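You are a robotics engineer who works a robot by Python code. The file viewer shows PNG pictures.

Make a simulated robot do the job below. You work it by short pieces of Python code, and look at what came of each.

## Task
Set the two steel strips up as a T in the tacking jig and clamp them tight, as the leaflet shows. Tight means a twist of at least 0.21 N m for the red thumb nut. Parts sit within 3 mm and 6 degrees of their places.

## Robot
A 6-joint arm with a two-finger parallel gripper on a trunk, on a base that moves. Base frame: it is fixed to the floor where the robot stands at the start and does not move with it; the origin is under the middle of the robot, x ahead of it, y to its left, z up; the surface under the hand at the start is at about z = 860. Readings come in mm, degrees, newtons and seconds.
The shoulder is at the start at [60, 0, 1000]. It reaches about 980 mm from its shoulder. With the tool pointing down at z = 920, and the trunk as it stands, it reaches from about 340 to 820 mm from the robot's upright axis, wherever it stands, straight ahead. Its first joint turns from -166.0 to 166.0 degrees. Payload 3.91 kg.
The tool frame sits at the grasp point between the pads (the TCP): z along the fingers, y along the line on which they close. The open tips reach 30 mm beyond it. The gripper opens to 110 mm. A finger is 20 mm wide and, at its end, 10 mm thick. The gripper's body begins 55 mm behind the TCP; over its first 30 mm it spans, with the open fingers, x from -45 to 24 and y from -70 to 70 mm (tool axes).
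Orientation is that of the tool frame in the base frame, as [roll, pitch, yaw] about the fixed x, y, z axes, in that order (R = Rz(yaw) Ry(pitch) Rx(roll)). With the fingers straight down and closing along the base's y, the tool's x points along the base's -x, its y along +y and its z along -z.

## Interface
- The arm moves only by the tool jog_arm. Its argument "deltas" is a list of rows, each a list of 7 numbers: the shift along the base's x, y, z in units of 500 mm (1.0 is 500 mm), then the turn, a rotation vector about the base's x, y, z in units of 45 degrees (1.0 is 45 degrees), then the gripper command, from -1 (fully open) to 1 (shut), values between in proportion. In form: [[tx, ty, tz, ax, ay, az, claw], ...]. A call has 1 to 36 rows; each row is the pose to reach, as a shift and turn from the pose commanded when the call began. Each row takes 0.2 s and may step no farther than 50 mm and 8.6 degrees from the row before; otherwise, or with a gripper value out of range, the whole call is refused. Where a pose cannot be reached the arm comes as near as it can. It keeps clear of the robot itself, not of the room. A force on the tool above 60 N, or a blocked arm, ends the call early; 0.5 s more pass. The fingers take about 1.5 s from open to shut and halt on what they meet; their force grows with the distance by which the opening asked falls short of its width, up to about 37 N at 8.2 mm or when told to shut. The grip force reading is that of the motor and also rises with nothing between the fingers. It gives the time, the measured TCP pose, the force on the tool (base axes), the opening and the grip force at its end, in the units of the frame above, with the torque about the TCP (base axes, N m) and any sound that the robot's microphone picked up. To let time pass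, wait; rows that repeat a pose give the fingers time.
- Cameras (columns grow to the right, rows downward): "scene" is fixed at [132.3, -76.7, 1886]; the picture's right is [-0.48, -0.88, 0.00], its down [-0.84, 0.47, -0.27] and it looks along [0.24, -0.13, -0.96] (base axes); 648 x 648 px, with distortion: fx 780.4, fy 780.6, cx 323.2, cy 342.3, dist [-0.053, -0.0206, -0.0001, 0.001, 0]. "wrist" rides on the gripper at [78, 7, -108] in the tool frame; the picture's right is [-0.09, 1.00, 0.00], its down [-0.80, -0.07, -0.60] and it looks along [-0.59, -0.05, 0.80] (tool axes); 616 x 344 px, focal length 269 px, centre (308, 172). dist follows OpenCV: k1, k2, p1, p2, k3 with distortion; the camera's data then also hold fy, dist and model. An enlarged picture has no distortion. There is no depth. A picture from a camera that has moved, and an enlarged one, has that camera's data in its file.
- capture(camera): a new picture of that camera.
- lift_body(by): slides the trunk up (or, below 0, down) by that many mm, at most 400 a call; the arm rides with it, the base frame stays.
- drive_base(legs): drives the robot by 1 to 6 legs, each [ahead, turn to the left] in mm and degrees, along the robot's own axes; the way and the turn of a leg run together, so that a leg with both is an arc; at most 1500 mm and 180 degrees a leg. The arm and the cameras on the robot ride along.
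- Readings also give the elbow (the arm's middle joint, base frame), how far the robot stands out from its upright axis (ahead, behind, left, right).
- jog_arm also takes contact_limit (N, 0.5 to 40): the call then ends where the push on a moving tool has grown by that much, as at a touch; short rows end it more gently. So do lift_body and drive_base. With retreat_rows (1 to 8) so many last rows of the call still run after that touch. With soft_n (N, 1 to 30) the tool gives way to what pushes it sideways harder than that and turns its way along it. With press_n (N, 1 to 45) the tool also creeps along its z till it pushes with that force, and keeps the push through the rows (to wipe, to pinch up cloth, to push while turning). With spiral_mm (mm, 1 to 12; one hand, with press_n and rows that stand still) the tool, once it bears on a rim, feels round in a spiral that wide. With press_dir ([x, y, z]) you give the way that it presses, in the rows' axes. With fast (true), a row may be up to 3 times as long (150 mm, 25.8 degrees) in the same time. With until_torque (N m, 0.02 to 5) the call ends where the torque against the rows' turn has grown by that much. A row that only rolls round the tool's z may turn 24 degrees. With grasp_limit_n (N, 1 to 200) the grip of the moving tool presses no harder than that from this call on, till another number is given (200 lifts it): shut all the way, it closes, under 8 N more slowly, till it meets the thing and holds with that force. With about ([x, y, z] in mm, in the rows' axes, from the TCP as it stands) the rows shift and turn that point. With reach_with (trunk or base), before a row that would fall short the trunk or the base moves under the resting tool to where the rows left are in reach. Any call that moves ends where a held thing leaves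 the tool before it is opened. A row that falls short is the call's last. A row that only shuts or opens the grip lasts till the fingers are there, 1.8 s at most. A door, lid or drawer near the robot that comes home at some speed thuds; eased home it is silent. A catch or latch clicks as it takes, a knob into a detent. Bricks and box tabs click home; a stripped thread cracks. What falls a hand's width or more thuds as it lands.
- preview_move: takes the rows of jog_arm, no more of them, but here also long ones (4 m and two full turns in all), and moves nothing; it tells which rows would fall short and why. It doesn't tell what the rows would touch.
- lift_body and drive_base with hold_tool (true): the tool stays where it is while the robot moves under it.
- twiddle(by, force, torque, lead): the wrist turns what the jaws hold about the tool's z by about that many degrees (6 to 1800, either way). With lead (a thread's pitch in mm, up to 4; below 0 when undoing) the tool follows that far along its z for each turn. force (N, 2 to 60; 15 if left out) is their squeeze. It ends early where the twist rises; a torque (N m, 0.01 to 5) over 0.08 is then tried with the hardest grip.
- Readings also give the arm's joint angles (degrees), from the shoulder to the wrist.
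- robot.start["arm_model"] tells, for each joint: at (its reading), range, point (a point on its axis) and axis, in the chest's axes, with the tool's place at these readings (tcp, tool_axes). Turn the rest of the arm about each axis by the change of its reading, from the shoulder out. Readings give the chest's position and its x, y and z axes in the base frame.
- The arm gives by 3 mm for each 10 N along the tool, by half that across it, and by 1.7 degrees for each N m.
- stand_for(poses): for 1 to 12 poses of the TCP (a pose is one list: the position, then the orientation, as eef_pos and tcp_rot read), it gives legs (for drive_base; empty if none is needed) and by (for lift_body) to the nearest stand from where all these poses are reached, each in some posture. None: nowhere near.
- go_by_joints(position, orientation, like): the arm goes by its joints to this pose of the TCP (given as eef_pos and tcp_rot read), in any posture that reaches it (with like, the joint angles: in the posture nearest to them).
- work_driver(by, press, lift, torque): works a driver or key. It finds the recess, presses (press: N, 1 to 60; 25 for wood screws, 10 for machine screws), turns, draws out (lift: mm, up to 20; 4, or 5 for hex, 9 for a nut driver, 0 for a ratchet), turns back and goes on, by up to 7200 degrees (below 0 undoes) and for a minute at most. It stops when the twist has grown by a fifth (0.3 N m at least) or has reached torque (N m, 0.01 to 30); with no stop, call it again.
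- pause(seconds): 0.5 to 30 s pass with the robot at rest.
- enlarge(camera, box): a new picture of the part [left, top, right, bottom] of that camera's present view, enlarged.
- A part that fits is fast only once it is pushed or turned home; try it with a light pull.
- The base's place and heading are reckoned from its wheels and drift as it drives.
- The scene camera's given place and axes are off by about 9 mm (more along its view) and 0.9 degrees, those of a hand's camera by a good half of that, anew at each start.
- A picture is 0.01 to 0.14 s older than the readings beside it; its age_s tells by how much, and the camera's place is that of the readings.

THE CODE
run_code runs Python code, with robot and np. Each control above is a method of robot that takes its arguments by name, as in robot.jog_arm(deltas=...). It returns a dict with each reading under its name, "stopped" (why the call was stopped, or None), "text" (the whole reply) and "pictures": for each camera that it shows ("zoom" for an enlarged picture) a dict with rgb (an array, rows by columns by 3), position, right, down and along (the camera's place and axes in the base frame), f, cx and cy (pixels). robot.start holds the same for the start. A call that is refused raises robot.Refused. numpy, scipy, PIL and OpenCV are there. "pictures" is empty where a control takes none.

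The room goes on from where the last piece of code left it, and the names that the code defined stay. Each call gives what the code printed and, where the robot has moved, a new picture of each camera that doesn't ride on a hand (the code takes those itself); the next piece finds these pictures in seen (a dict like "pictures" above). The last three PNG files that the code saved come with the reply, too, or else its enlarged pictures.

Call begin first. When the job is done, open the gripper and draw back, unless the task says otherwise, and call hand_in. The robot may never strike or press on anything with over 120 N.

Request:
begin()

```text
The code runs in /workdir/runs/start0.
clock: 0.0
eef_pos: [420.4, 87.1, 1149.3]
tcp_rot: [179.9, 0.0, 180.0]
contact_force: [0.5, 0.0, 0.7]
ft_torque: [-0.02, 0.0, 0.0]
finger_gap: 110.4
finger_force: 0.1
joint angles: [-13.5, -5.1, 0.0, 108.3, 0.1, 76.8, 13.4]
elbow: [62.6, 1.9, 1402.5]
trunk travel left (down, up): [-425.0, 185.0]
robot x, y, heading: [-1.8, -2.0, -0.1]
stands out: [467.0, 260.0, 263.0, 263.0]
chest position: [-0.2, -0.2, 1000.0]
chest axes: [[1.0, 0.0, 0.0], [0.0, 1.0, 0.0], [0.0, 0.0, 1.0]]
at 0 s; pictures: scene
```

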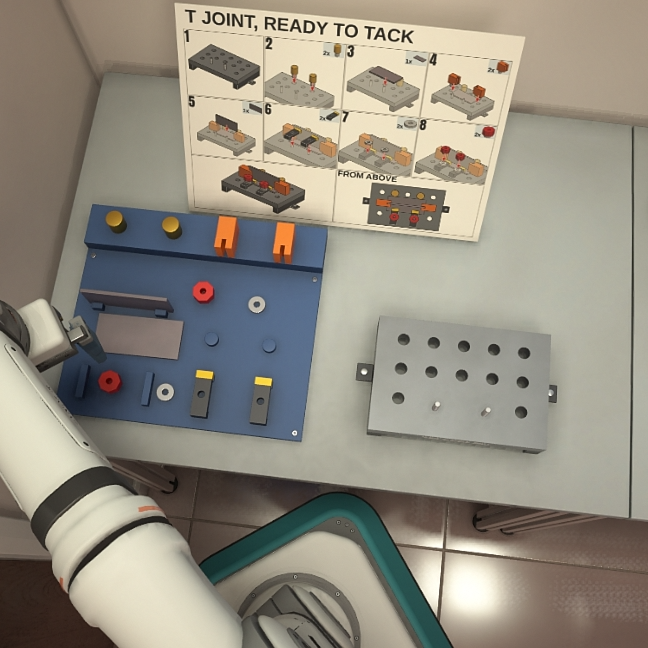

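```python
from PIL import Image
import cv2
print({k:v for k,v in robot.start.items() if k not in('pictures',)})
def sv(p,name,scale=1):
    im=Image.fromarray(p['rgb'] if isinstance(p,dict) else p)
    if scale!=1: im=im.resize((int(im.width*scale),int(im.height*scale)),Image.LANCZOS)
    im.save(name)
r=robot.enlarge(camera='scene',box=[170,0,350,170]); sv(r['pictures']['zoom'],'a.png'); print(r['text'])
r=robot.enlarge(camera='scene',box=[335,15,530,190]); sv(r['pictures']['zoom'],'b.png')
r=robot.enlarge(camera='scene',box=[180,130,500,250]); sv(r['pictures']['zoom'],'c.png')
print({k:(v if k!='rgb' else v.shape) for k,v in r['pictures']['zoom'].items()})
```

```text
{'stopped': None, 'text': 'clock: 0.0\neef_pos: [420.4, 87.1, 1149.3]\ntcp_rot: [179.9, 0.0, 180.0]\ncontact_force: [0.5, 0.0, 0.7]\nft_torque: [-0.02, 0.0, 0.0]\nfinger_gap: 110.4\nfinger_force: 0.1\njoint angles: [-13.5, -5.1, 0.0, 108.3, 0.1, 76.8, 13.4]\nelbow: [62.6, 1.9, 1402.5]\ntrunk travel left (down, up): [-425.0, 185.0]\nrobot x, y, heading: [-1.8, -2.0, -0.1]\nstands out: [467.0, 260.0, 263.0, 263.0]\nchest position: [-0.2, -0.2, 1000.0]\nchest axes: [[1.0, 0.0, 0.0], [0.0, 1.0, 0.0], [0.0, 0.0, 1.0]]', 'clock': 0.0, 'eef_pos': [420.4, 87.1, 1149.3], 'tcp_rot': [179.9, 0.0, 180.0], 'contact_force': [0.5, 0.0, 0.7], 'ft_torque': [-0.02, 0.0, 0.0], 'finger_gap': 110.4, 'finger_force': 0.1, 'joint angles': [-13.5, -5.1, 0.0, 108.3, 0.1, 76.8, 13.4], 'elbow': [62.6, 1.9, 1402.5], 'trunk travel left (down, up)': [-425.0, 185.0], 'robot x, y, heading': [-1.8, -2.0, -0.1], 'stands out': [467.0, 260.0, 263.0, 263.0], 'chest position': [-0.2, -0.2, 1000.0], 'chest axes': [[1.0, 0.0, 0.0], [0.0, 1.0, 0.0], [0.0, 0.0, 1.0]], 'arm_model': {'at': [-13.47, -5.15, 0.0, 108.25, 0.06, 76.84, 13.42], 'range':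 [[-164.0, 164.0], [-84.0, 118.0], [0.0, 0.0], [2.0, 147.0], [-164.0, 164.0], [-115.0, 115.0], [-172.0, 172.0]], 'point': [[60.0, 0.0, -159.8], [60.0, 0.0, 0.2], [49.5, -2.5, 119.7], [61.7, 0.4, 401.9], [182.1, 29.2, 411.9], [420.4, 86.3, 354.9], [420.5, 86.4, 284.9]], 'axis': [[0.0, 0.0, -1.0], [-0.2329, 0.9725, 0.0], [0.0, 0.0, 0.0], [-0.2329, 0.9725, 0.0], [0.9472, 0.2268, -0.2266], [-0.2327, 0.9726, 0.001], [0.0008, 0.0012, -1.0]], 'slides': [False, False, False, False, False, False, False], 'tcp': [420.6, 86.5, 149.9], 'tool_axes': [[-1.0, -0.0006, -0.0008], [-0.0006, 1.0, 0.0012], [0.0008, 0.0012, -1.0]]}}
3.55 times; it has an f, cx and cy of its own
{'position': array([ 132.3,  -76.7, 1886. ]), 'right': array([-0.4832, -0.8755,  0.    ]), 'down': array([-0.843 ,  0.4652, -0.2702]), 'along': array([ 0.2365, -0.1305, -0.9628]), 'f': 1570.0, 'cx': 290.1, 'cy': 631.7, 'age_s': 0.107, 'rgb': (648, 648, 3)}
at 0 s; pictures: a.png, b.png, c.png
```

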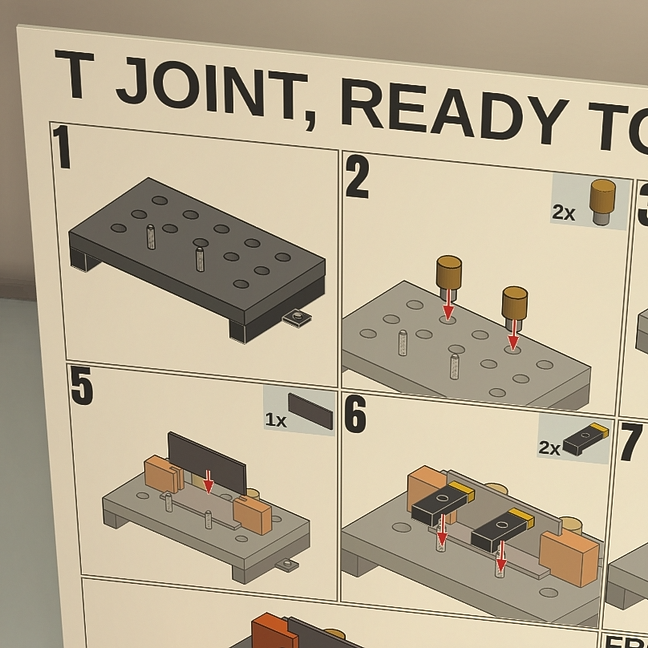

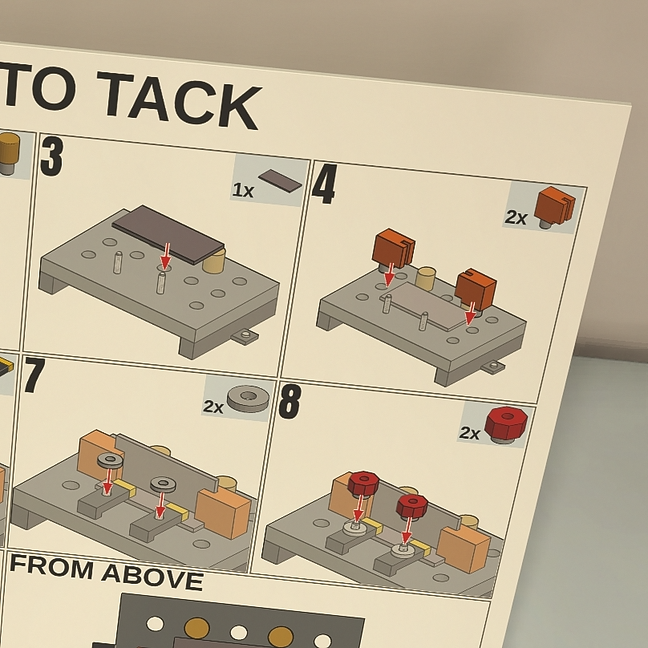

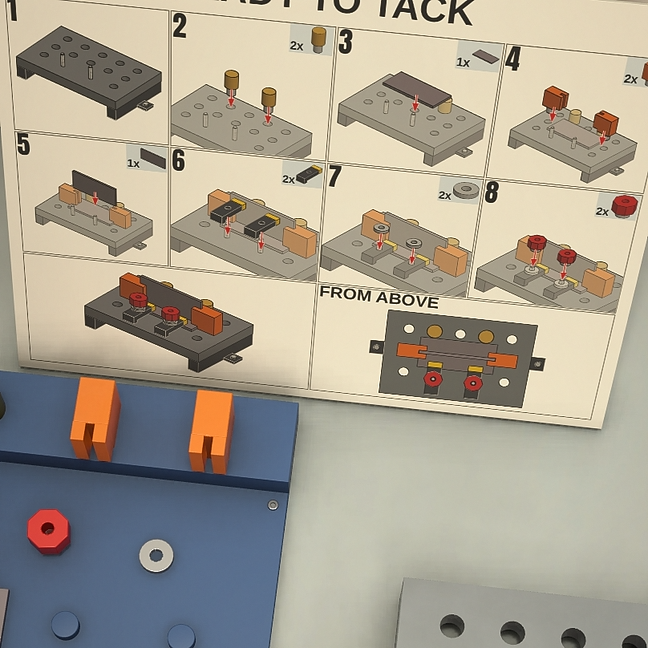

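```python
r=robot.enlarge(camera='scene',box=[352,160,462,250]); sv(r['pictures']['zoom'],'a.png',1.4); print(r['text'])
r=robot.enlarge(camera='scene',box=[210,140,320,230]); sv(r['pictures']['zoom'],'b.png',1.4)
r=robot.enlarge(camera='scene',box=[55,185,335,455]); sv(r['pictures']['zoom'],'c.png',1.6)
```

```text
5.86 times; it has an f, cx and cy of its own
at 0 s; pictures: a.png, b.png, c.png
```

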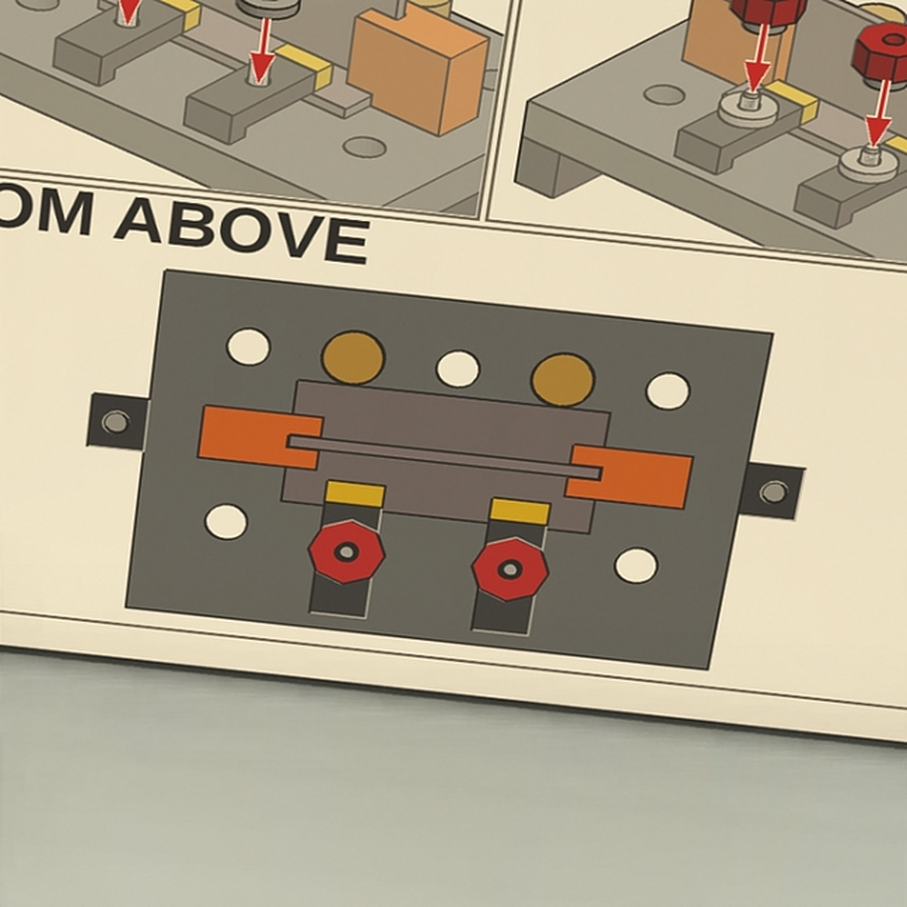

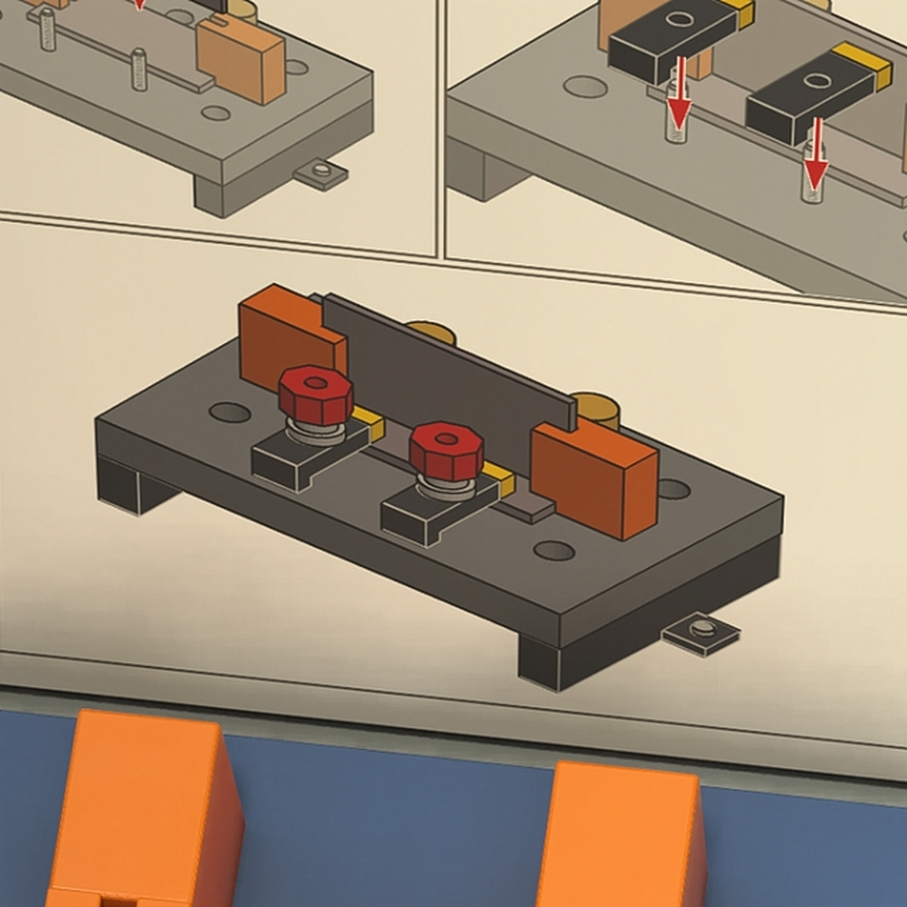

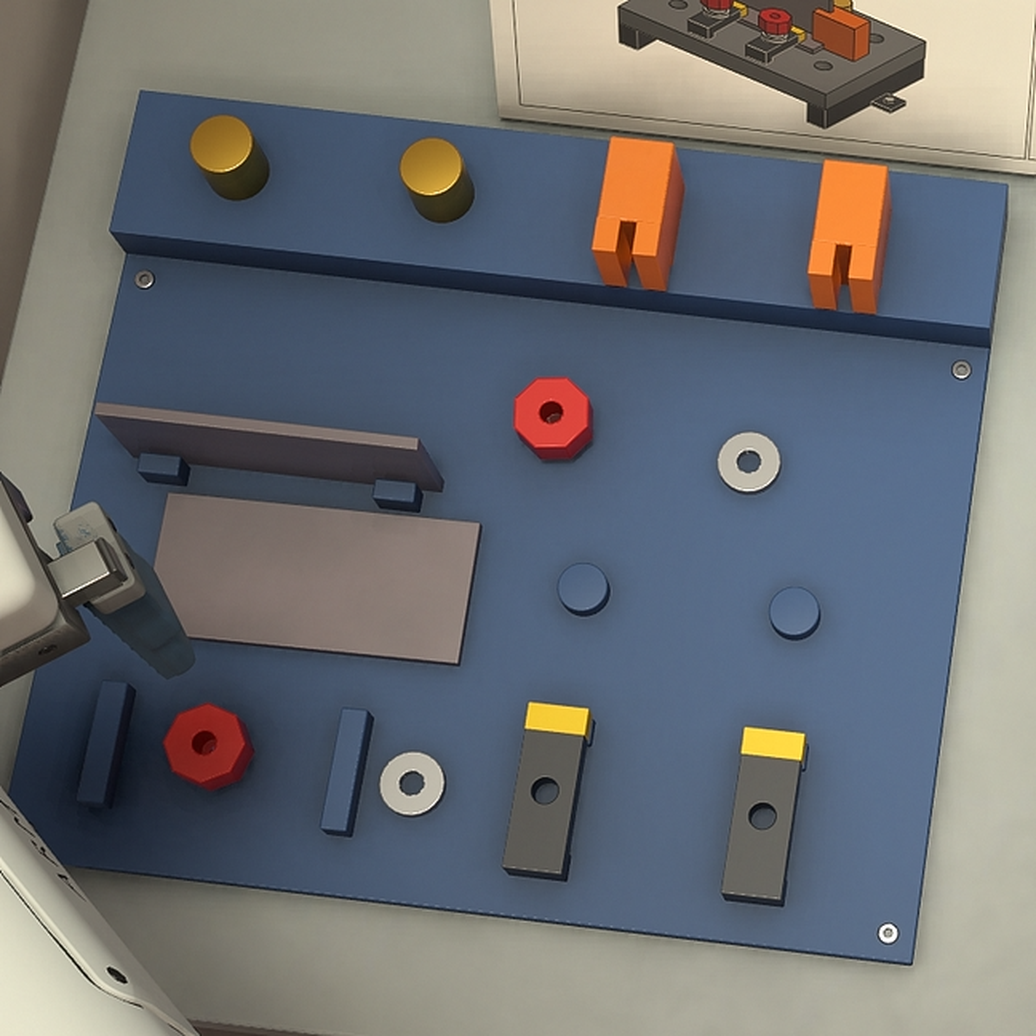

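```python
r=robot.enlarge(camera='scene',box=[345,285,565,485]); sv(r['pictures']['zoom'],'a.png',1.5); print(r['text'])
r=robot.capture(camera='wrist'); w=r['pictures']['wrist']; sv(w,'b.png',2); print(r['text']); print({k:(v if k!='rgb' else v.shape) for k,v in w.items()})
r=robot.capture(camera='scene'); S0=r['pictures']['scene']; print({k:(v if k!='rgb' else v.shape) for k,v in S0.items()})
def ray(p,u,v):
    f=p['f']; fy=p.get('fy',f)
    if p.get('dist') is not None:
        K=np.array([[f,0,p['cx']],[0,fy,p['cy']],[0,0,1.]])
        x,y=cv2.undistortPoints(np.array([[[u,v]]],float),K,np.array(p['dist'],float))[0,0]
    else: x=(u-p['cx'])/f; y=(v-p['cy'])/fy
    d=x*np.array(p['right'])+y*np.array(p['down'])+np.array(p['along'])
    return np.array(p['position'],float),d/np.linalg.norm(d)
def onz(p,u,v,z):
    o,d=ray(p,u,v); return o+d*(z-o[2])/d[2]
for n,(u,v,z) in dict(pin1=(114,218,915),pin2=(170,225,915),fork1=(226,228,920),fork2=(284,235,920),nut1=(203,291,885),nut2=(109,381,885),w1=(257,304,875),w2=(165,392,875),cl1=(202,394,875),cl2=(261,401,875),flat=(139,336,870),h11=(403,339,900),h15=(524,353,900),h31=(398,398,900),h35=(520,412,900),tb0=(100,458,860),tb1=(640,518,860),lf0=(189,212,860),lf1=(478,241,860)).items():
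    print(n,onz(S0,u,v,z).round(1))
```

```text
2.93 times; it has an f, cx and cy of its own
taken
{'position': array([ 342.3,   93.8, 1257.9]), 'right': array([0.0871, 0.9962, 0.001 ]), 'down': array([ 0.8009, -0.0706,  0.5947]), 'along': array([ 0.5925, -0.051 , -0.804 ]), 'f': 268.6, 'cx': 308.0, 'cy': 172.0, 'age_s': 0.099, 'rgb': (344, 616, 3)}
{'position': array([ 132.3,  -76.7, 1886. ]), 'right': array([-0.4832, -0.8755,  0.    ]), 'down': array([-0.843 ,  0.4652, -0.2702]), 'along': array([ 0.2365, -0.1305, -0.9628]), 'f': 780.4, 'cx': 323.2, 'cy': 342.3, 'fy': 780.6, 'dist': array([-0.053 , -0.0206, -0.0001,  0.001 ,  0.    ]), 'model': 'radial', 'age_s': 0.107, 'rgb': (648, 648, 3)}
pin1 [662.3 -43.8 915. ]
pin2 [ 615.5 -106.3  915. ]
fork1 [ 572.4 -170.3  920. ]
fork2 [ 525.6 -233.7  920. ]
nut1 [ 520.6 -104.3  885. ]
nut2 [468.4  60.9 885. ]
w1 [ 471.9 -160.8  875. ]
w2 [422.1   3.  875. ]
cl1 [396. -39. 875.]
cl2 [ 349.9 -103.1  875. ]
flat [5.107e+02 7.000e-01 8.700e+02]
h11 [ 327.8 -304.3  900. ]
h15 [ 234.5 -433.8  900. ]
h31 [ 262.8 -258.7  900. ]
h35 [ 171.  -386.7  900. ]
tb0 [387.9 118.7 860. ]
tb1 [ -21.9 -461.3  860. ]
lf0 [ 647.9 -140.8  860. ]
lf1 [ 408.9 -480.5  860. ]
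at 0 s; pictures: a.png, b.png
```

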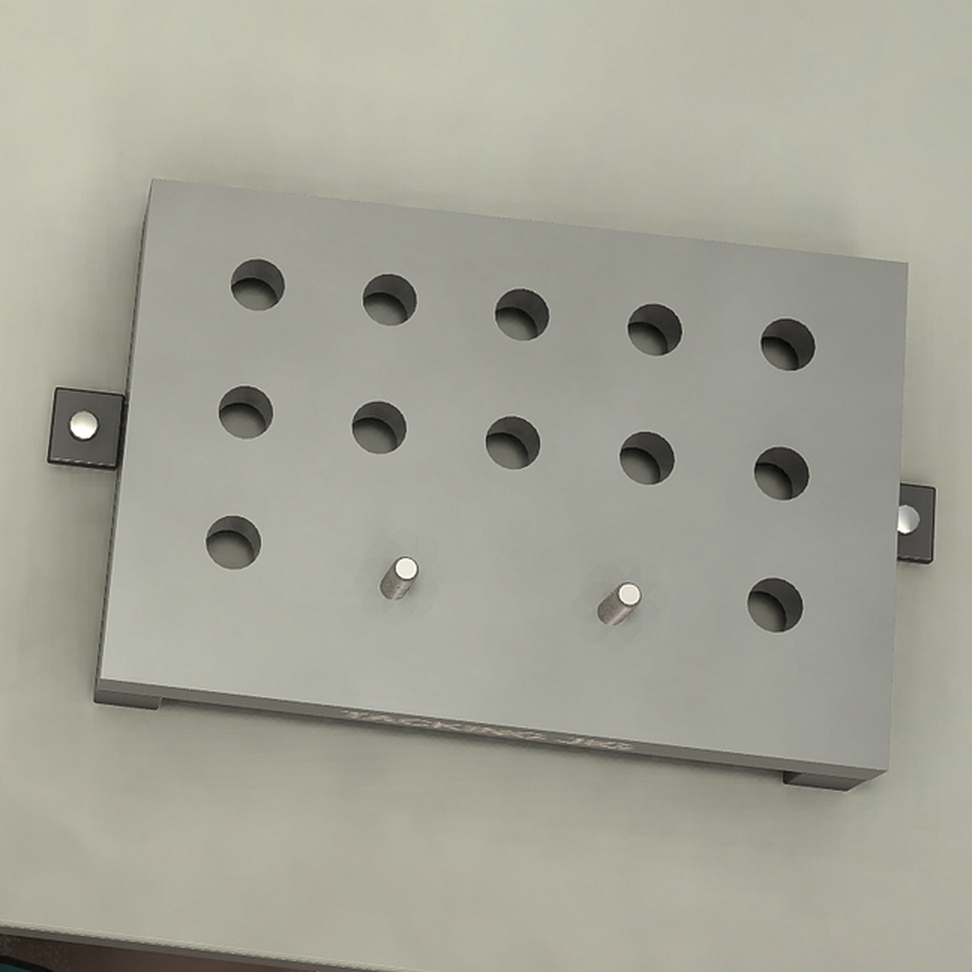

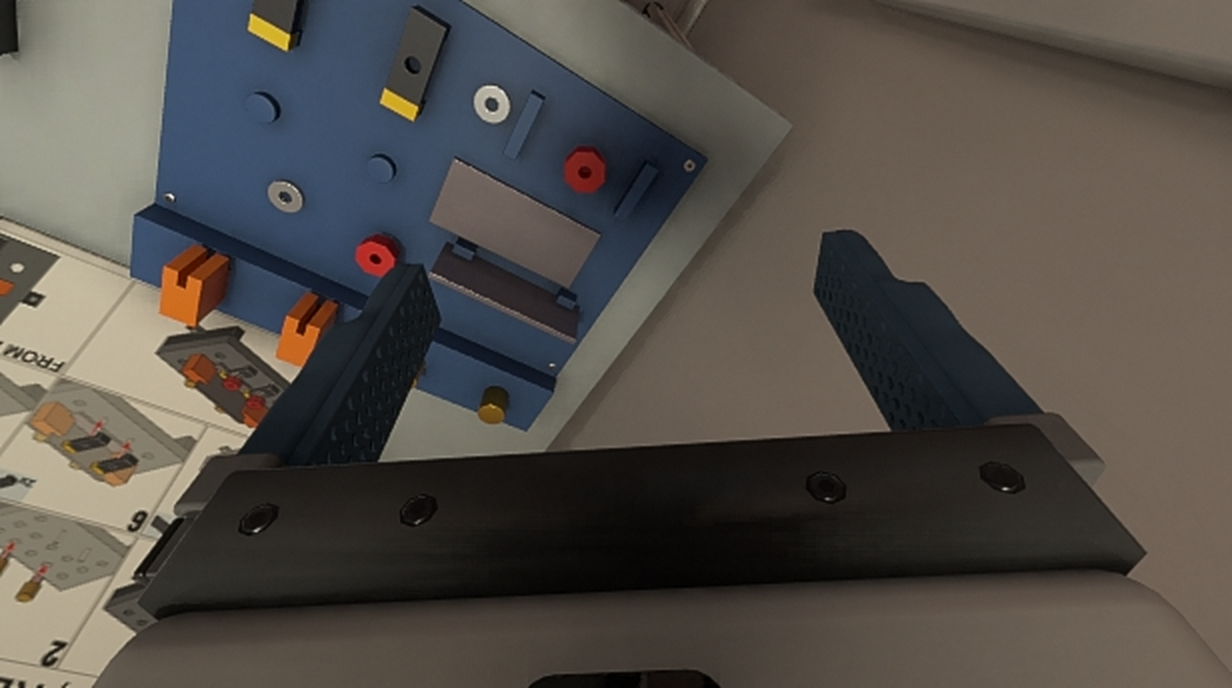

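```python
import pickle
from scipy.spatial.transform import Rotation as Rot
np.set_printoptions(precision=2,suppress=True,linewidth=160)
ST={'r':robot.start,'claw':-1.0}
def Rof(rpy): return Rot.from_euler('xyz',rpy,degrees=True).as_matrix()
def cur(): return np.array(ST['r']['eef_pos'],float), Rof(ST['r']['tcp_rot'])
def upd(r):
    if 'eef_pos' in r: ST['r']=r
    return r
def brief(r=None):
    r=r or ST['r']
    s=f"t={r['clock']} pos={r['eef_pos']} rot={r['tcp_rot']} F={r['contact_force']} T={r['ft_torque']} gap={r['finger_gap']} gf={r['finger_force']} stop={r['stopped']}"
    known=('clock','eef_pos','tcp_rot','contact_force','ft_torque','finger_gap','finger_force','joint angles','elbow','trunk travel','robot x','stands out','chest')
    ex=[l for l in r['text'].split('\n') if not l.startswith(known)]
    print(s, ' | '.join(ex))
def claw_of(gap): return float(np.clip(1-2*gap/110.,-1,1))
def rows_to(dp,rv,claw,step=30,astep=7,hold=1):
    n=int(max(1,np.ceil(np.linalg.norm(dp)/step),np.ceil(np.linalg.norm(rv)/astep)))
    rows=[list(dp*k/n/500)+list(rv*k/n/45)+[claw] for k in range(1,n+1)]
    rows+= [rows[-1]]*hold
    return [[float(x) for x in r] for r in rows]
def goto(p=None,R=None,step=30,astep=7,hold=1,v=True,**kw):
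    p0,R0=cur()
    p=p0 if p is None else np.array(p,float); R=R0 if R is None else R
    rv=np.degrees(Rot.from_matrix(R@R0.T).as_rotvec())
    rows=rows_to(p-p0,rv,ST['claw'],step,astep,hold)
    assert len(rows)<=36,len(rows)
    r=upd(robot.jog_arm(deltas=rows,**kw))
    if v: brief(r)
    return r
def rel(dp,rv=(0,0,0),step=30,astep=7,hold=1,v=True,**kw):
    r=upd(robot.jog_arm(deltas=rows_to(np.array(dp,float),np.array(rv,float),ST['claw'],step,astep,hold),**kw))
    if v: brief(r)
    return r
def grip(gap,v=True,n=2,**kw):
    ST['claw']=claw_of(gap)
    r=upd(robot.jog_arm(deltas=[[0,0,0,0,0,0,ST['claw']]]*n,**kw))
    if v: brief(r)
    return r
def Rdown(yaw): return Rof([180,0,yaw])
Y0=144.8
r=goto([420,87,1149.3],Rdown(180))
print(robot.preview_move(deltas=[[(420-420)/500,(-120-87)/500,0,0,0,-35/45,-1],[(260-420)/500,(-350-87)/500,-50/500,0,0,-35/45,-1]])['text'])
r=goto([400,-150,1149],Rdown(Y0))
r=goto([265,-355,1080],Rdown(Y0))
print(r['text'])
r=robot.capture(camera='wrist'); w=r['pictures']['wrist']; sv(w,'b.png',2); print({k:(v if k!='rgb' else v.shape) for k,v in w.items()}); print(r.keys())
```

```text
t=0.6 pos=[420.5, 87.1, 1149.4] rot=[179.9, 0.0, 180.0] F=[-0.6, 0.2, -0.5] T=[0.04, -0.02, -0.01] gap=110.4 gf=0.1 stop=None joints allow a turn about the tool's z of: [150.0, -180.0]
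every row is in reach
t=2.8 pos=[399.5, -150.9, 1149.1] rot=[-179.7, 0.1, 144.8] F=[-0.2, 0.8, 0.2] T=[-0.01, -0.02, -0.02] gap=110.4 gf=0.0 stop=None joints allow a turn about the tool's z of: [160.0, -180.0]
t=5.0 pos=[265.5, -354.0, 1080.8] rot=[179.8, 0.2, 145.0] F=[0.8, -0.1, -0.1] T=[0.01, -0.01, -0.01] gap=110.4 gf=0.1 stop=None joints allow a turn about the tool's z of: [190.0, -140.0]
clock: 5.0
eef_pos: [265.5, -354.0, 1080.8]
tcp_rot: [179.8, 0.2, 145.0]
contact_force: [0.8, -0.1, -0.1]
ft_torque: [0.01, -0.01, -0.01]
finger_gap: 110.4
finger_force: 0.1
joint angles: [60.1, 2.5, 0.0, 111.0, 0.3, 66.4, -25.2]
elbow: [84.3, -47.4, 1398.2]
joints allow a turn about the tool's z of: [190.0, -140.0]
trunk travel left (down, up): [-425.0, 185.0]
robot x, y, heading: [-1.8, -2.0, -0.1]
stands out: [318.0, 260.0, 263.0, 418.0]
chest position: [-0.1, 0.1, 1000.1]
chest axes: [[1.0, 0.0, -0.0001], [0.0, 1.0, -0.0004], [0.0001, 0.0004, 1.0]]
{'position': array([ 204.8, -304. , 1186.1]), 'right': array([0.64, 0.77, 0.  ]), 'down': array([ 0.61, -0.52,  0.6 ]), 'along': array([ 0.46, -0.38, -0.8 ]), 'f': 268.6, 'cx': 308.0, 'cy': 172.0, 'age_s': 0.113, 'rgb': (344, 616, 3)}
dict_keys(['stopped', 'text', 'taken', 'pictures'])
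at 5 s; pictures: scene, b.png
```

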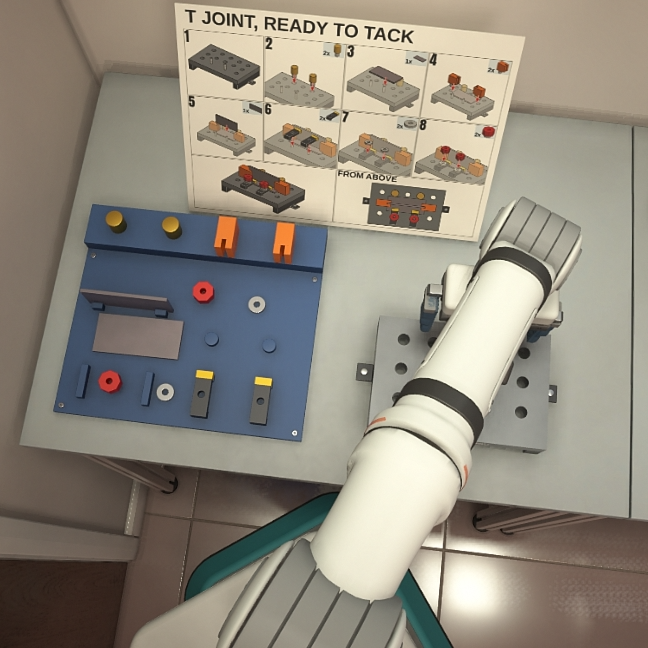

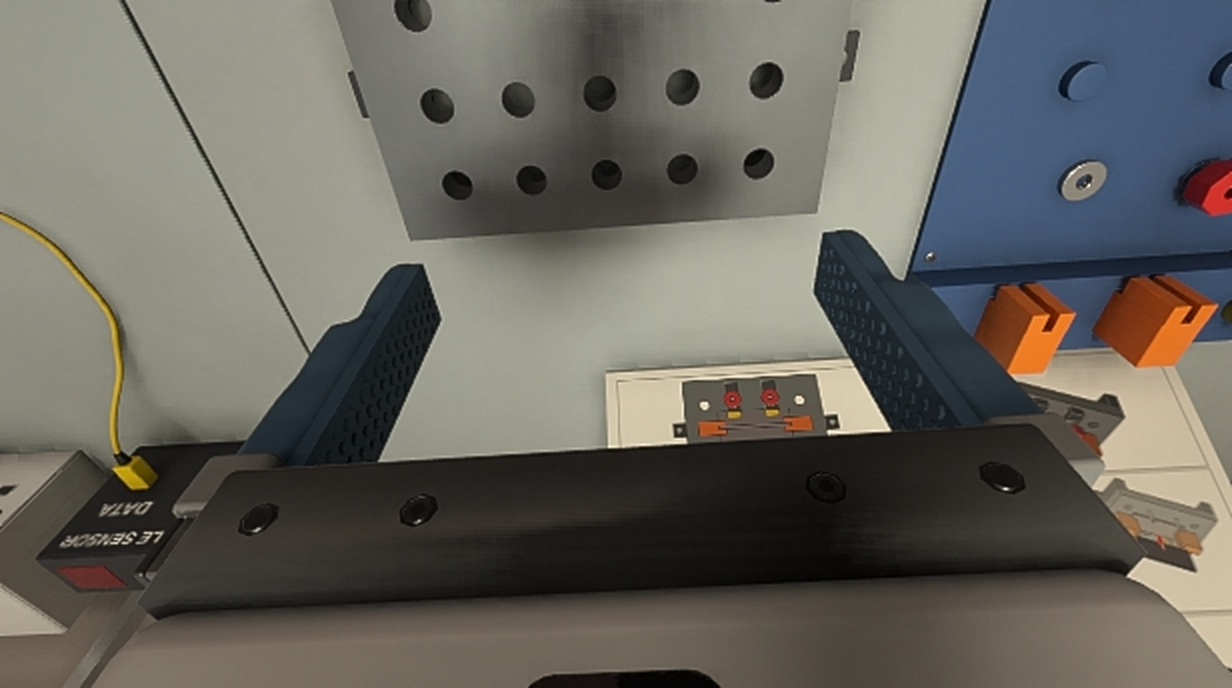

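```python
a=np.radians(-35.2); V=np.array([np.cos(a),np.sin(a),0]); U=np.array([np.sin(a),-np.cos(a),0]); Z=np.array([0,0,1.])
def W(u,v,z): return u*U+v*V+z*Z
def T(p): p=np.array(p,float); return np.array([p@U,p@V,p@Z]).T
def proj(p,P):
    P=np.atleast_2d(P)-np.array(p['position']); x=P@np.array(p['right']); y=P@np.array(p['down']); z=P@np.array(p['along'])
    return np.stack([p['cx']+p['f']*x/z,p['cy']+p.get('fy',p['f'])*y/z],1)
JC=np.array([250,-345,900.]); print(T(JC))
def snap(boxes=()):
    r=robot.capture(camera='wrist'); w=r['pictures']['wrist']
    out={'pos':cur()[0],'R':cur()[1],'full':w,'z':[],'j':ST['r']['joint angles'],'gap':ST['r']['finger_gap']}
    for b in boxes:
        if callable(b): b=b(w)
        out['z'].append(robot.enlarge(camera='wrist',box=[int(x) for x in b])['pictures']['zoom'])
    return out
def boxof(pts,m=8):
    def f(w):
        q=proj(w,np.array(pts)); lo=np.maximum(q.min(0)-m,0); hi=np.minimum(q.max(0)+m,[616,344]); return [lo[0],lo[1],hi[0],hi[1]]
    return f
jb=boxof([JC+W(su*100,sv_*60+5,0) for su in(-1,1) for sv_ in(-1,1)])
CAL=[]
def viewpose(target,yaw,z,back=35,tilt=0,roll=0):
    R=Rdown(yaw)@Rot.from_euler('y',tilt,degrees=True).as_matrix()@Rot.from_euler('x',roll,degrees=True).as_matrix()
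    d=(z-target[2])
    p=np.array(target)-R[:,2]*d+R[:,0]*back
    return p,R
p,R=viewpose(JC,Y0,1020,40); goto(p,R,hold=3); s=snap([jb]); CAL.append(s); sv(s['z'][0],'a.png',1.5); print({k:(v if k!='rgb' else v.shape) for k,v in s['z'][0].items()})
sv(s['full'],'b.png',2)
print(repr(s['full']['right']),s['full']['right'][0])
```

```text
[137.81 403.16 900.  ]
t=6.3 pos=[217.6, -322.8, 1018.9] rot=[179.9, -0.3, 144.4] F=[0.0, 0.5, 0.3] T=[0.02, 0.02, -0.01] gap=110.4 gf=0.1 stop=None mean force: [-0.19, 0.31, -0.66] | joints allow a turn about the tool's z of: [200.0, -140.0]
{'position': array([ 158.4, -272.1, 1128.3]), 'right': array([0.65, 0.76, 0.  ]), 'down': array([ 0.61, -0.53,  0.59]), 'along': array([ 0.45, -0.38, -0.81]), 'f': 620.1, 'cx': 305.7, 'cy': 284.0, 'age_s': 0.114, 'rgb': (344, 616, 3)}
array([0.65, 0.76, 0.  ]) 0.6515
at 6 s; pictures: scene, a.png, b.png
```

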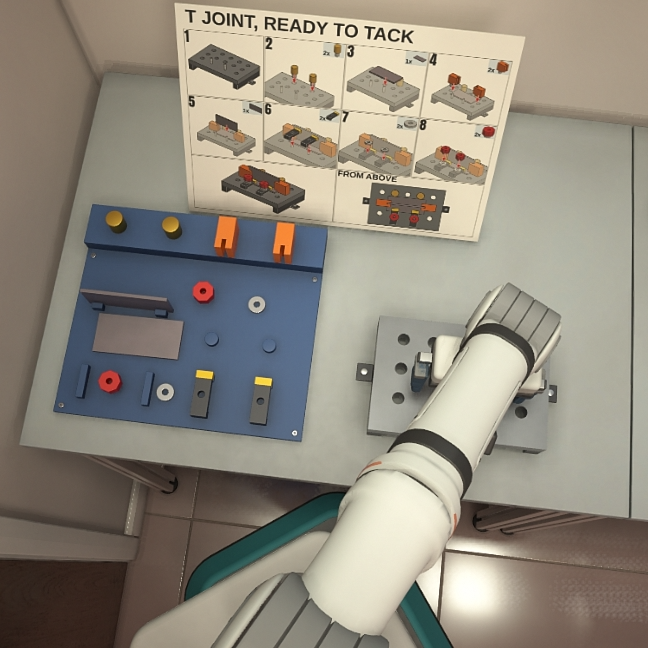

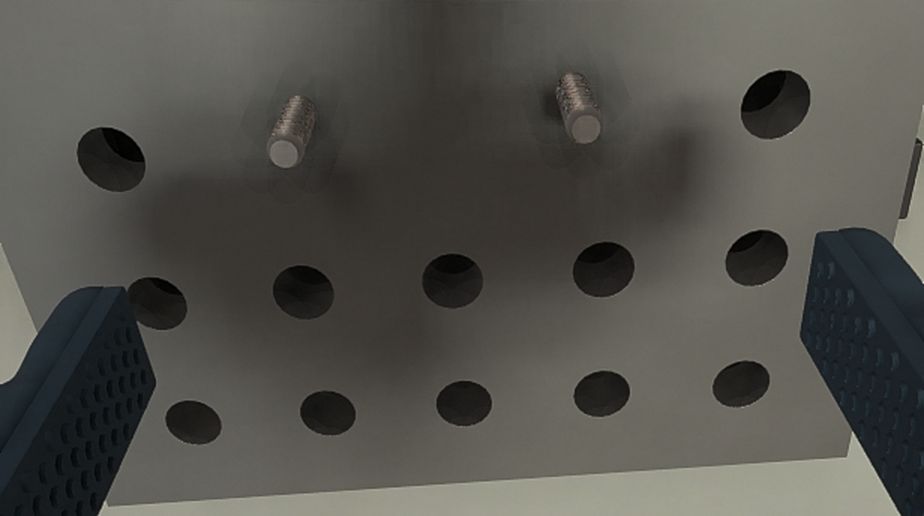

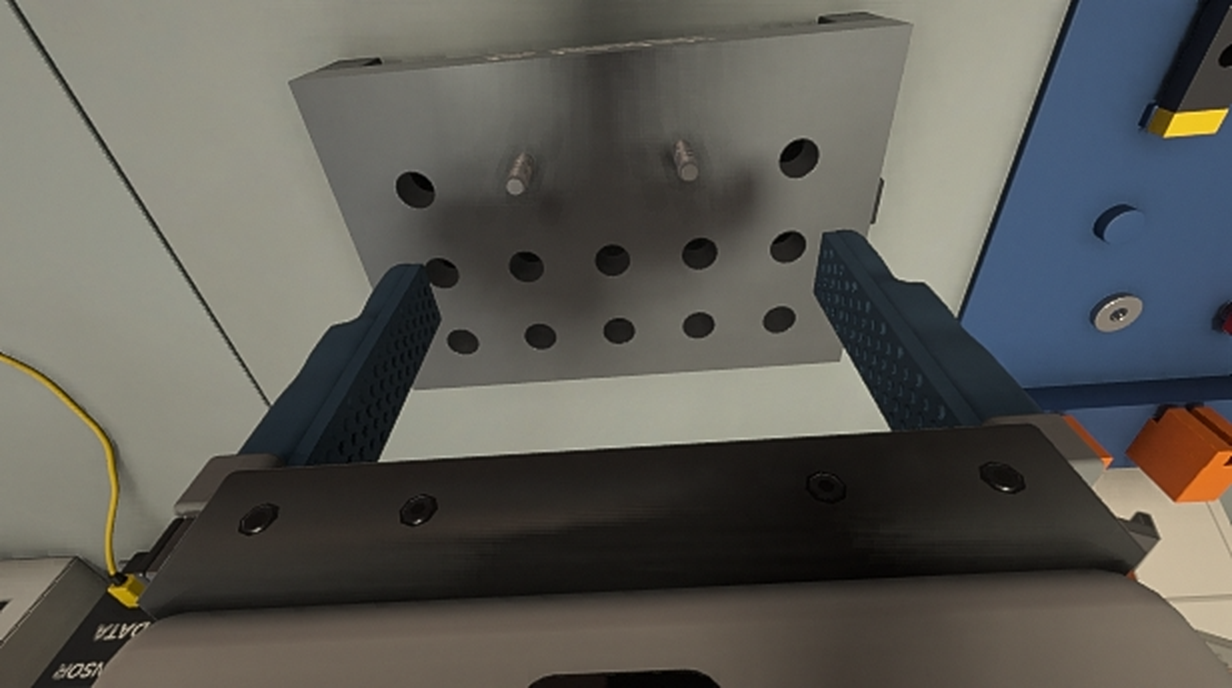

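```python
for (dy,z,back,tilt,roll) in [(0,1000,15,0,0),(45,1010,20,0,0),(90,1020,20,0,0),(90,1060,30,-15,0),(0,1060,40,0,0),(-45,1010,20,0,0),(-90,1020,20,0,0),(-130,1040,20,0,0),(-60,1040,20,15,0),(0,1030,20,20,0),(0,1030,20,-18,0),(0,1035,20,0,15),(0,1035,20,0,-15),(0,1010,20,0,0)]:
    p,R=viewpose(JC,Y0+dy,z,back,tilt,roll)
    r=goto(p,R,hold=3,v=False); print(dy,z,tilt,roll,(cur()[0]-p).round(1),r['tcp_rot'],r['stopped'],r['joint angles'])
    if r['stopped']: break
    CAL.append(snap([jb]))
def mont(ims,nc,name,scale=1):
    ims=[i['rgb'] if isinstance(i,dict) else i for i in ims]; h=max(i.shape[0] for i in ims); w=max(i.shape[1] for i in ims)
    nr=-(-len(ims)//nc); M=np.zeros((nr*h,nc*w,3),np.uint8)
    for k,i in enumerate(ims): M[(k//nc)*h:(k//nc)*h+i.shape[0],(k%nc)*w:(k%nc)*w+i.shape[1]]=i
    sv(M,name,scale)
mont([c['z'][0] for c in CAL],3,'a.png',0.7)
```

```text
0 1000 0 0 [-0.  -0.9 -0.4] [-179.9, 0.1, 144.9] None [62.1, 3.3, 0.0, 123.5, -0.2, 53.0, -27.0]
45 1010 0 0 [0.9 1.7 0.8] [-179.9, 0.2, -170.0] None [64.0, 3.4, 0.0, 121.6, 0.2, 54.8, -74.1]
90 1020 0 0 [-1.8  0.2 -0.4] [179.7, -0.1, -125.2] None [63.9, 5.0, 0.0, 118.1, -0.2, 57.1, -118.6]
90 1060 -15 0 [ 0.5 -1.2  1.4] [-179.6, 14.9, -125.1] None [75.1, 11.5, 0.0, 106.2, 12.1, 72.2, -134.7]
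0 1060 0 0 [-0.3  1.9 -1.3] [180.0, -0.3, 144.6] None [63.8, -3.6, 0.0, 121.1, -0.1, 62.7, -28.3]
-45 1010 0 0 [ 0.2  0.6 -0.6] [179.9, 0.1, 99.8] None [60.3, 1.9, 0.0, 123.5, 0.1, 54.4, 20.0]
-90 1020 0 0 [-1.3 -2.7  1.4] [180.0, 0.4, 54.8] None [58.5, 2.8, 0.0, 120.6, -0.3, 56.5, 66.9]
-130 1040 0 0 [ 0.6  0.8 -0.9] [179.8, -0.5, 14.9] None [58.3, 3.0, 0.0, 117.0, 0.4, 59.7, 106.6]
-60 1040 15 0 [ 0.4 -1.2  0.3] [-179.7, -14.8, 84.9] None [66.0, 10.9, 0.0, 108.3, 7.3, 74.1, 26.3]
0 1030 20 0 [0.1 0.2 0.2] [-180.0, -20.2, 144.5] None [56.2, 15.5, 0.0, 104.8, -7.1, 78.7, -18.1]
0 1030 -18 0 [0.2 1.  0. ] [180.0, 18.2, 145.0] None [71.9, -10.1, 0.0, 136.3, 16.9, 40.3, -48.6]
0 1035 0 15 [-1.2 -0.1  0.5] [-164.9, 0.3, 144.8] None [49.5, -3.4, 0.0, 127.0, -18.1, 53.7, -3.7]
0 1035 0 -15 [ 0.4 -1.4 -1.2] [164.7, -0.2, 144.9] None [73.1, 7.8, 0.0, 114.2, 12.8, 68.2, -43.8]
0 1010 0 0 [0.6 2.4 0.5] [-179.8, 0.2, 144.7] None [62.1, 1.8, 0.0, 123.5, -0.2, 54.4, -26.8]
at 35 s; pictures: scene, a.png
```

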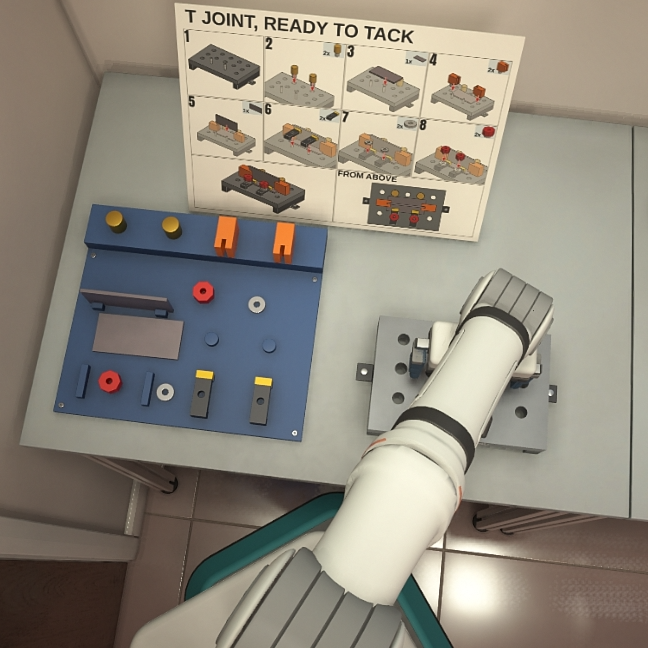

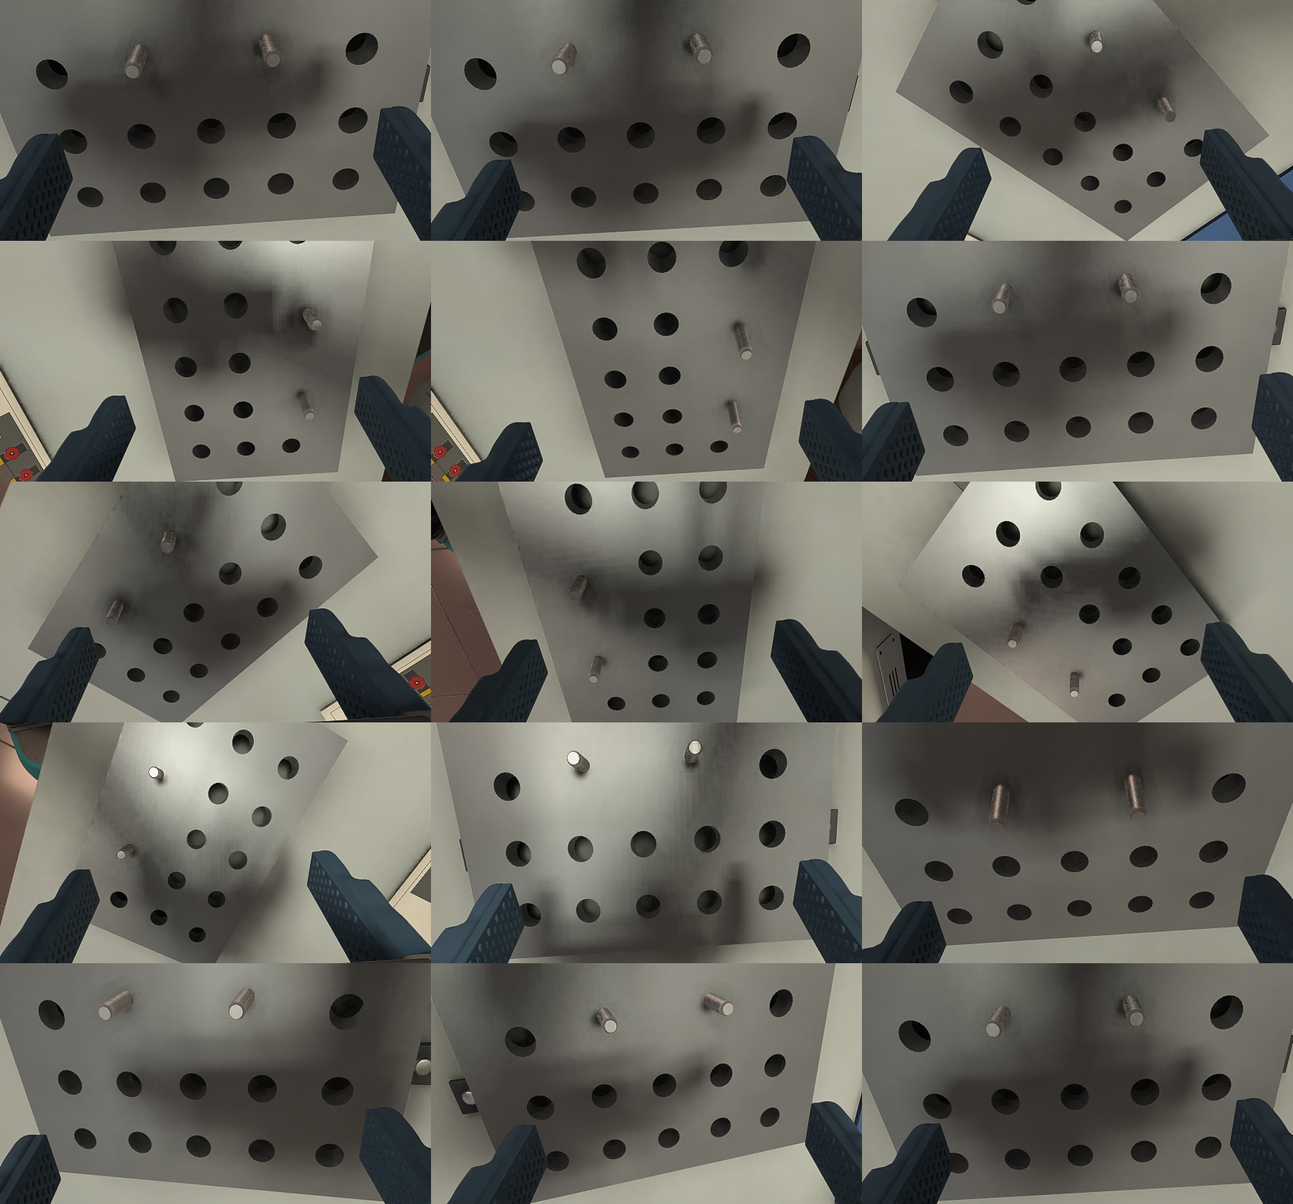

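```python
from scipy.optimize import least_squares
from scipy.ndimage import map_coordinates, gaussian_filter
def rect(p,u0,u1,v0,v1,z,res=4):
    us=np.arange(u0,u1,1/res); vs=np.arange(v1,v0,-1/res); uu,vv=np.meshgrid(us,vs)
    P=uu.reshape(-1,1)*U+vv.reshape(-1,1)*V+z*Z
    q=proj(p,P).astype(np.float32)
    return cv2.remap(p['rgb'],q[:,0].reshape(uu.shape)-0.5,q[:,1].reshape(uu.shape)-0.5,cv2.INTER_CUBIC)
mont([rect(c['z'][0],30,250,330,480,900,2) for c in CAL],3,'a.png')
for c in CAL[:4]:
    w=c['full']; Rc=np.stack([w['right'],w['down'],w['along']],1)
    print(c['R'].T@(w['position']-c['pos']), (c['R'].T@Rc).T.round(4).tolist())
```

```text
[  78.22    6.95 -108.98] [[-0.0881, 0.9962, -0.0008], [-0.8021, -0.0713, -0.5929], [-0.5907, -0.0516, 0.8052]]
[  78.5     7.94 -108.85] [[-0.0864, 0.9962, 0.003], [-0.801, -0.0677, -0.5948], [-0.5924, -0.0537, 0.8039]]
[  78.19    7.47 -107.29] [[-0.0871, 0.9962, 0.0009], [-0.8019, -0.0697, -0.5934], [-0.5911, -0.0523, 0.805]]
[  78.18    6.87 -109.33] [[-0.0885, 0.9961, 0.0003], [-0.8014, -0.071, -0.594], [-0.5916, -0.0527, 0.8045]]
at 35 s; pictures: a.png
```

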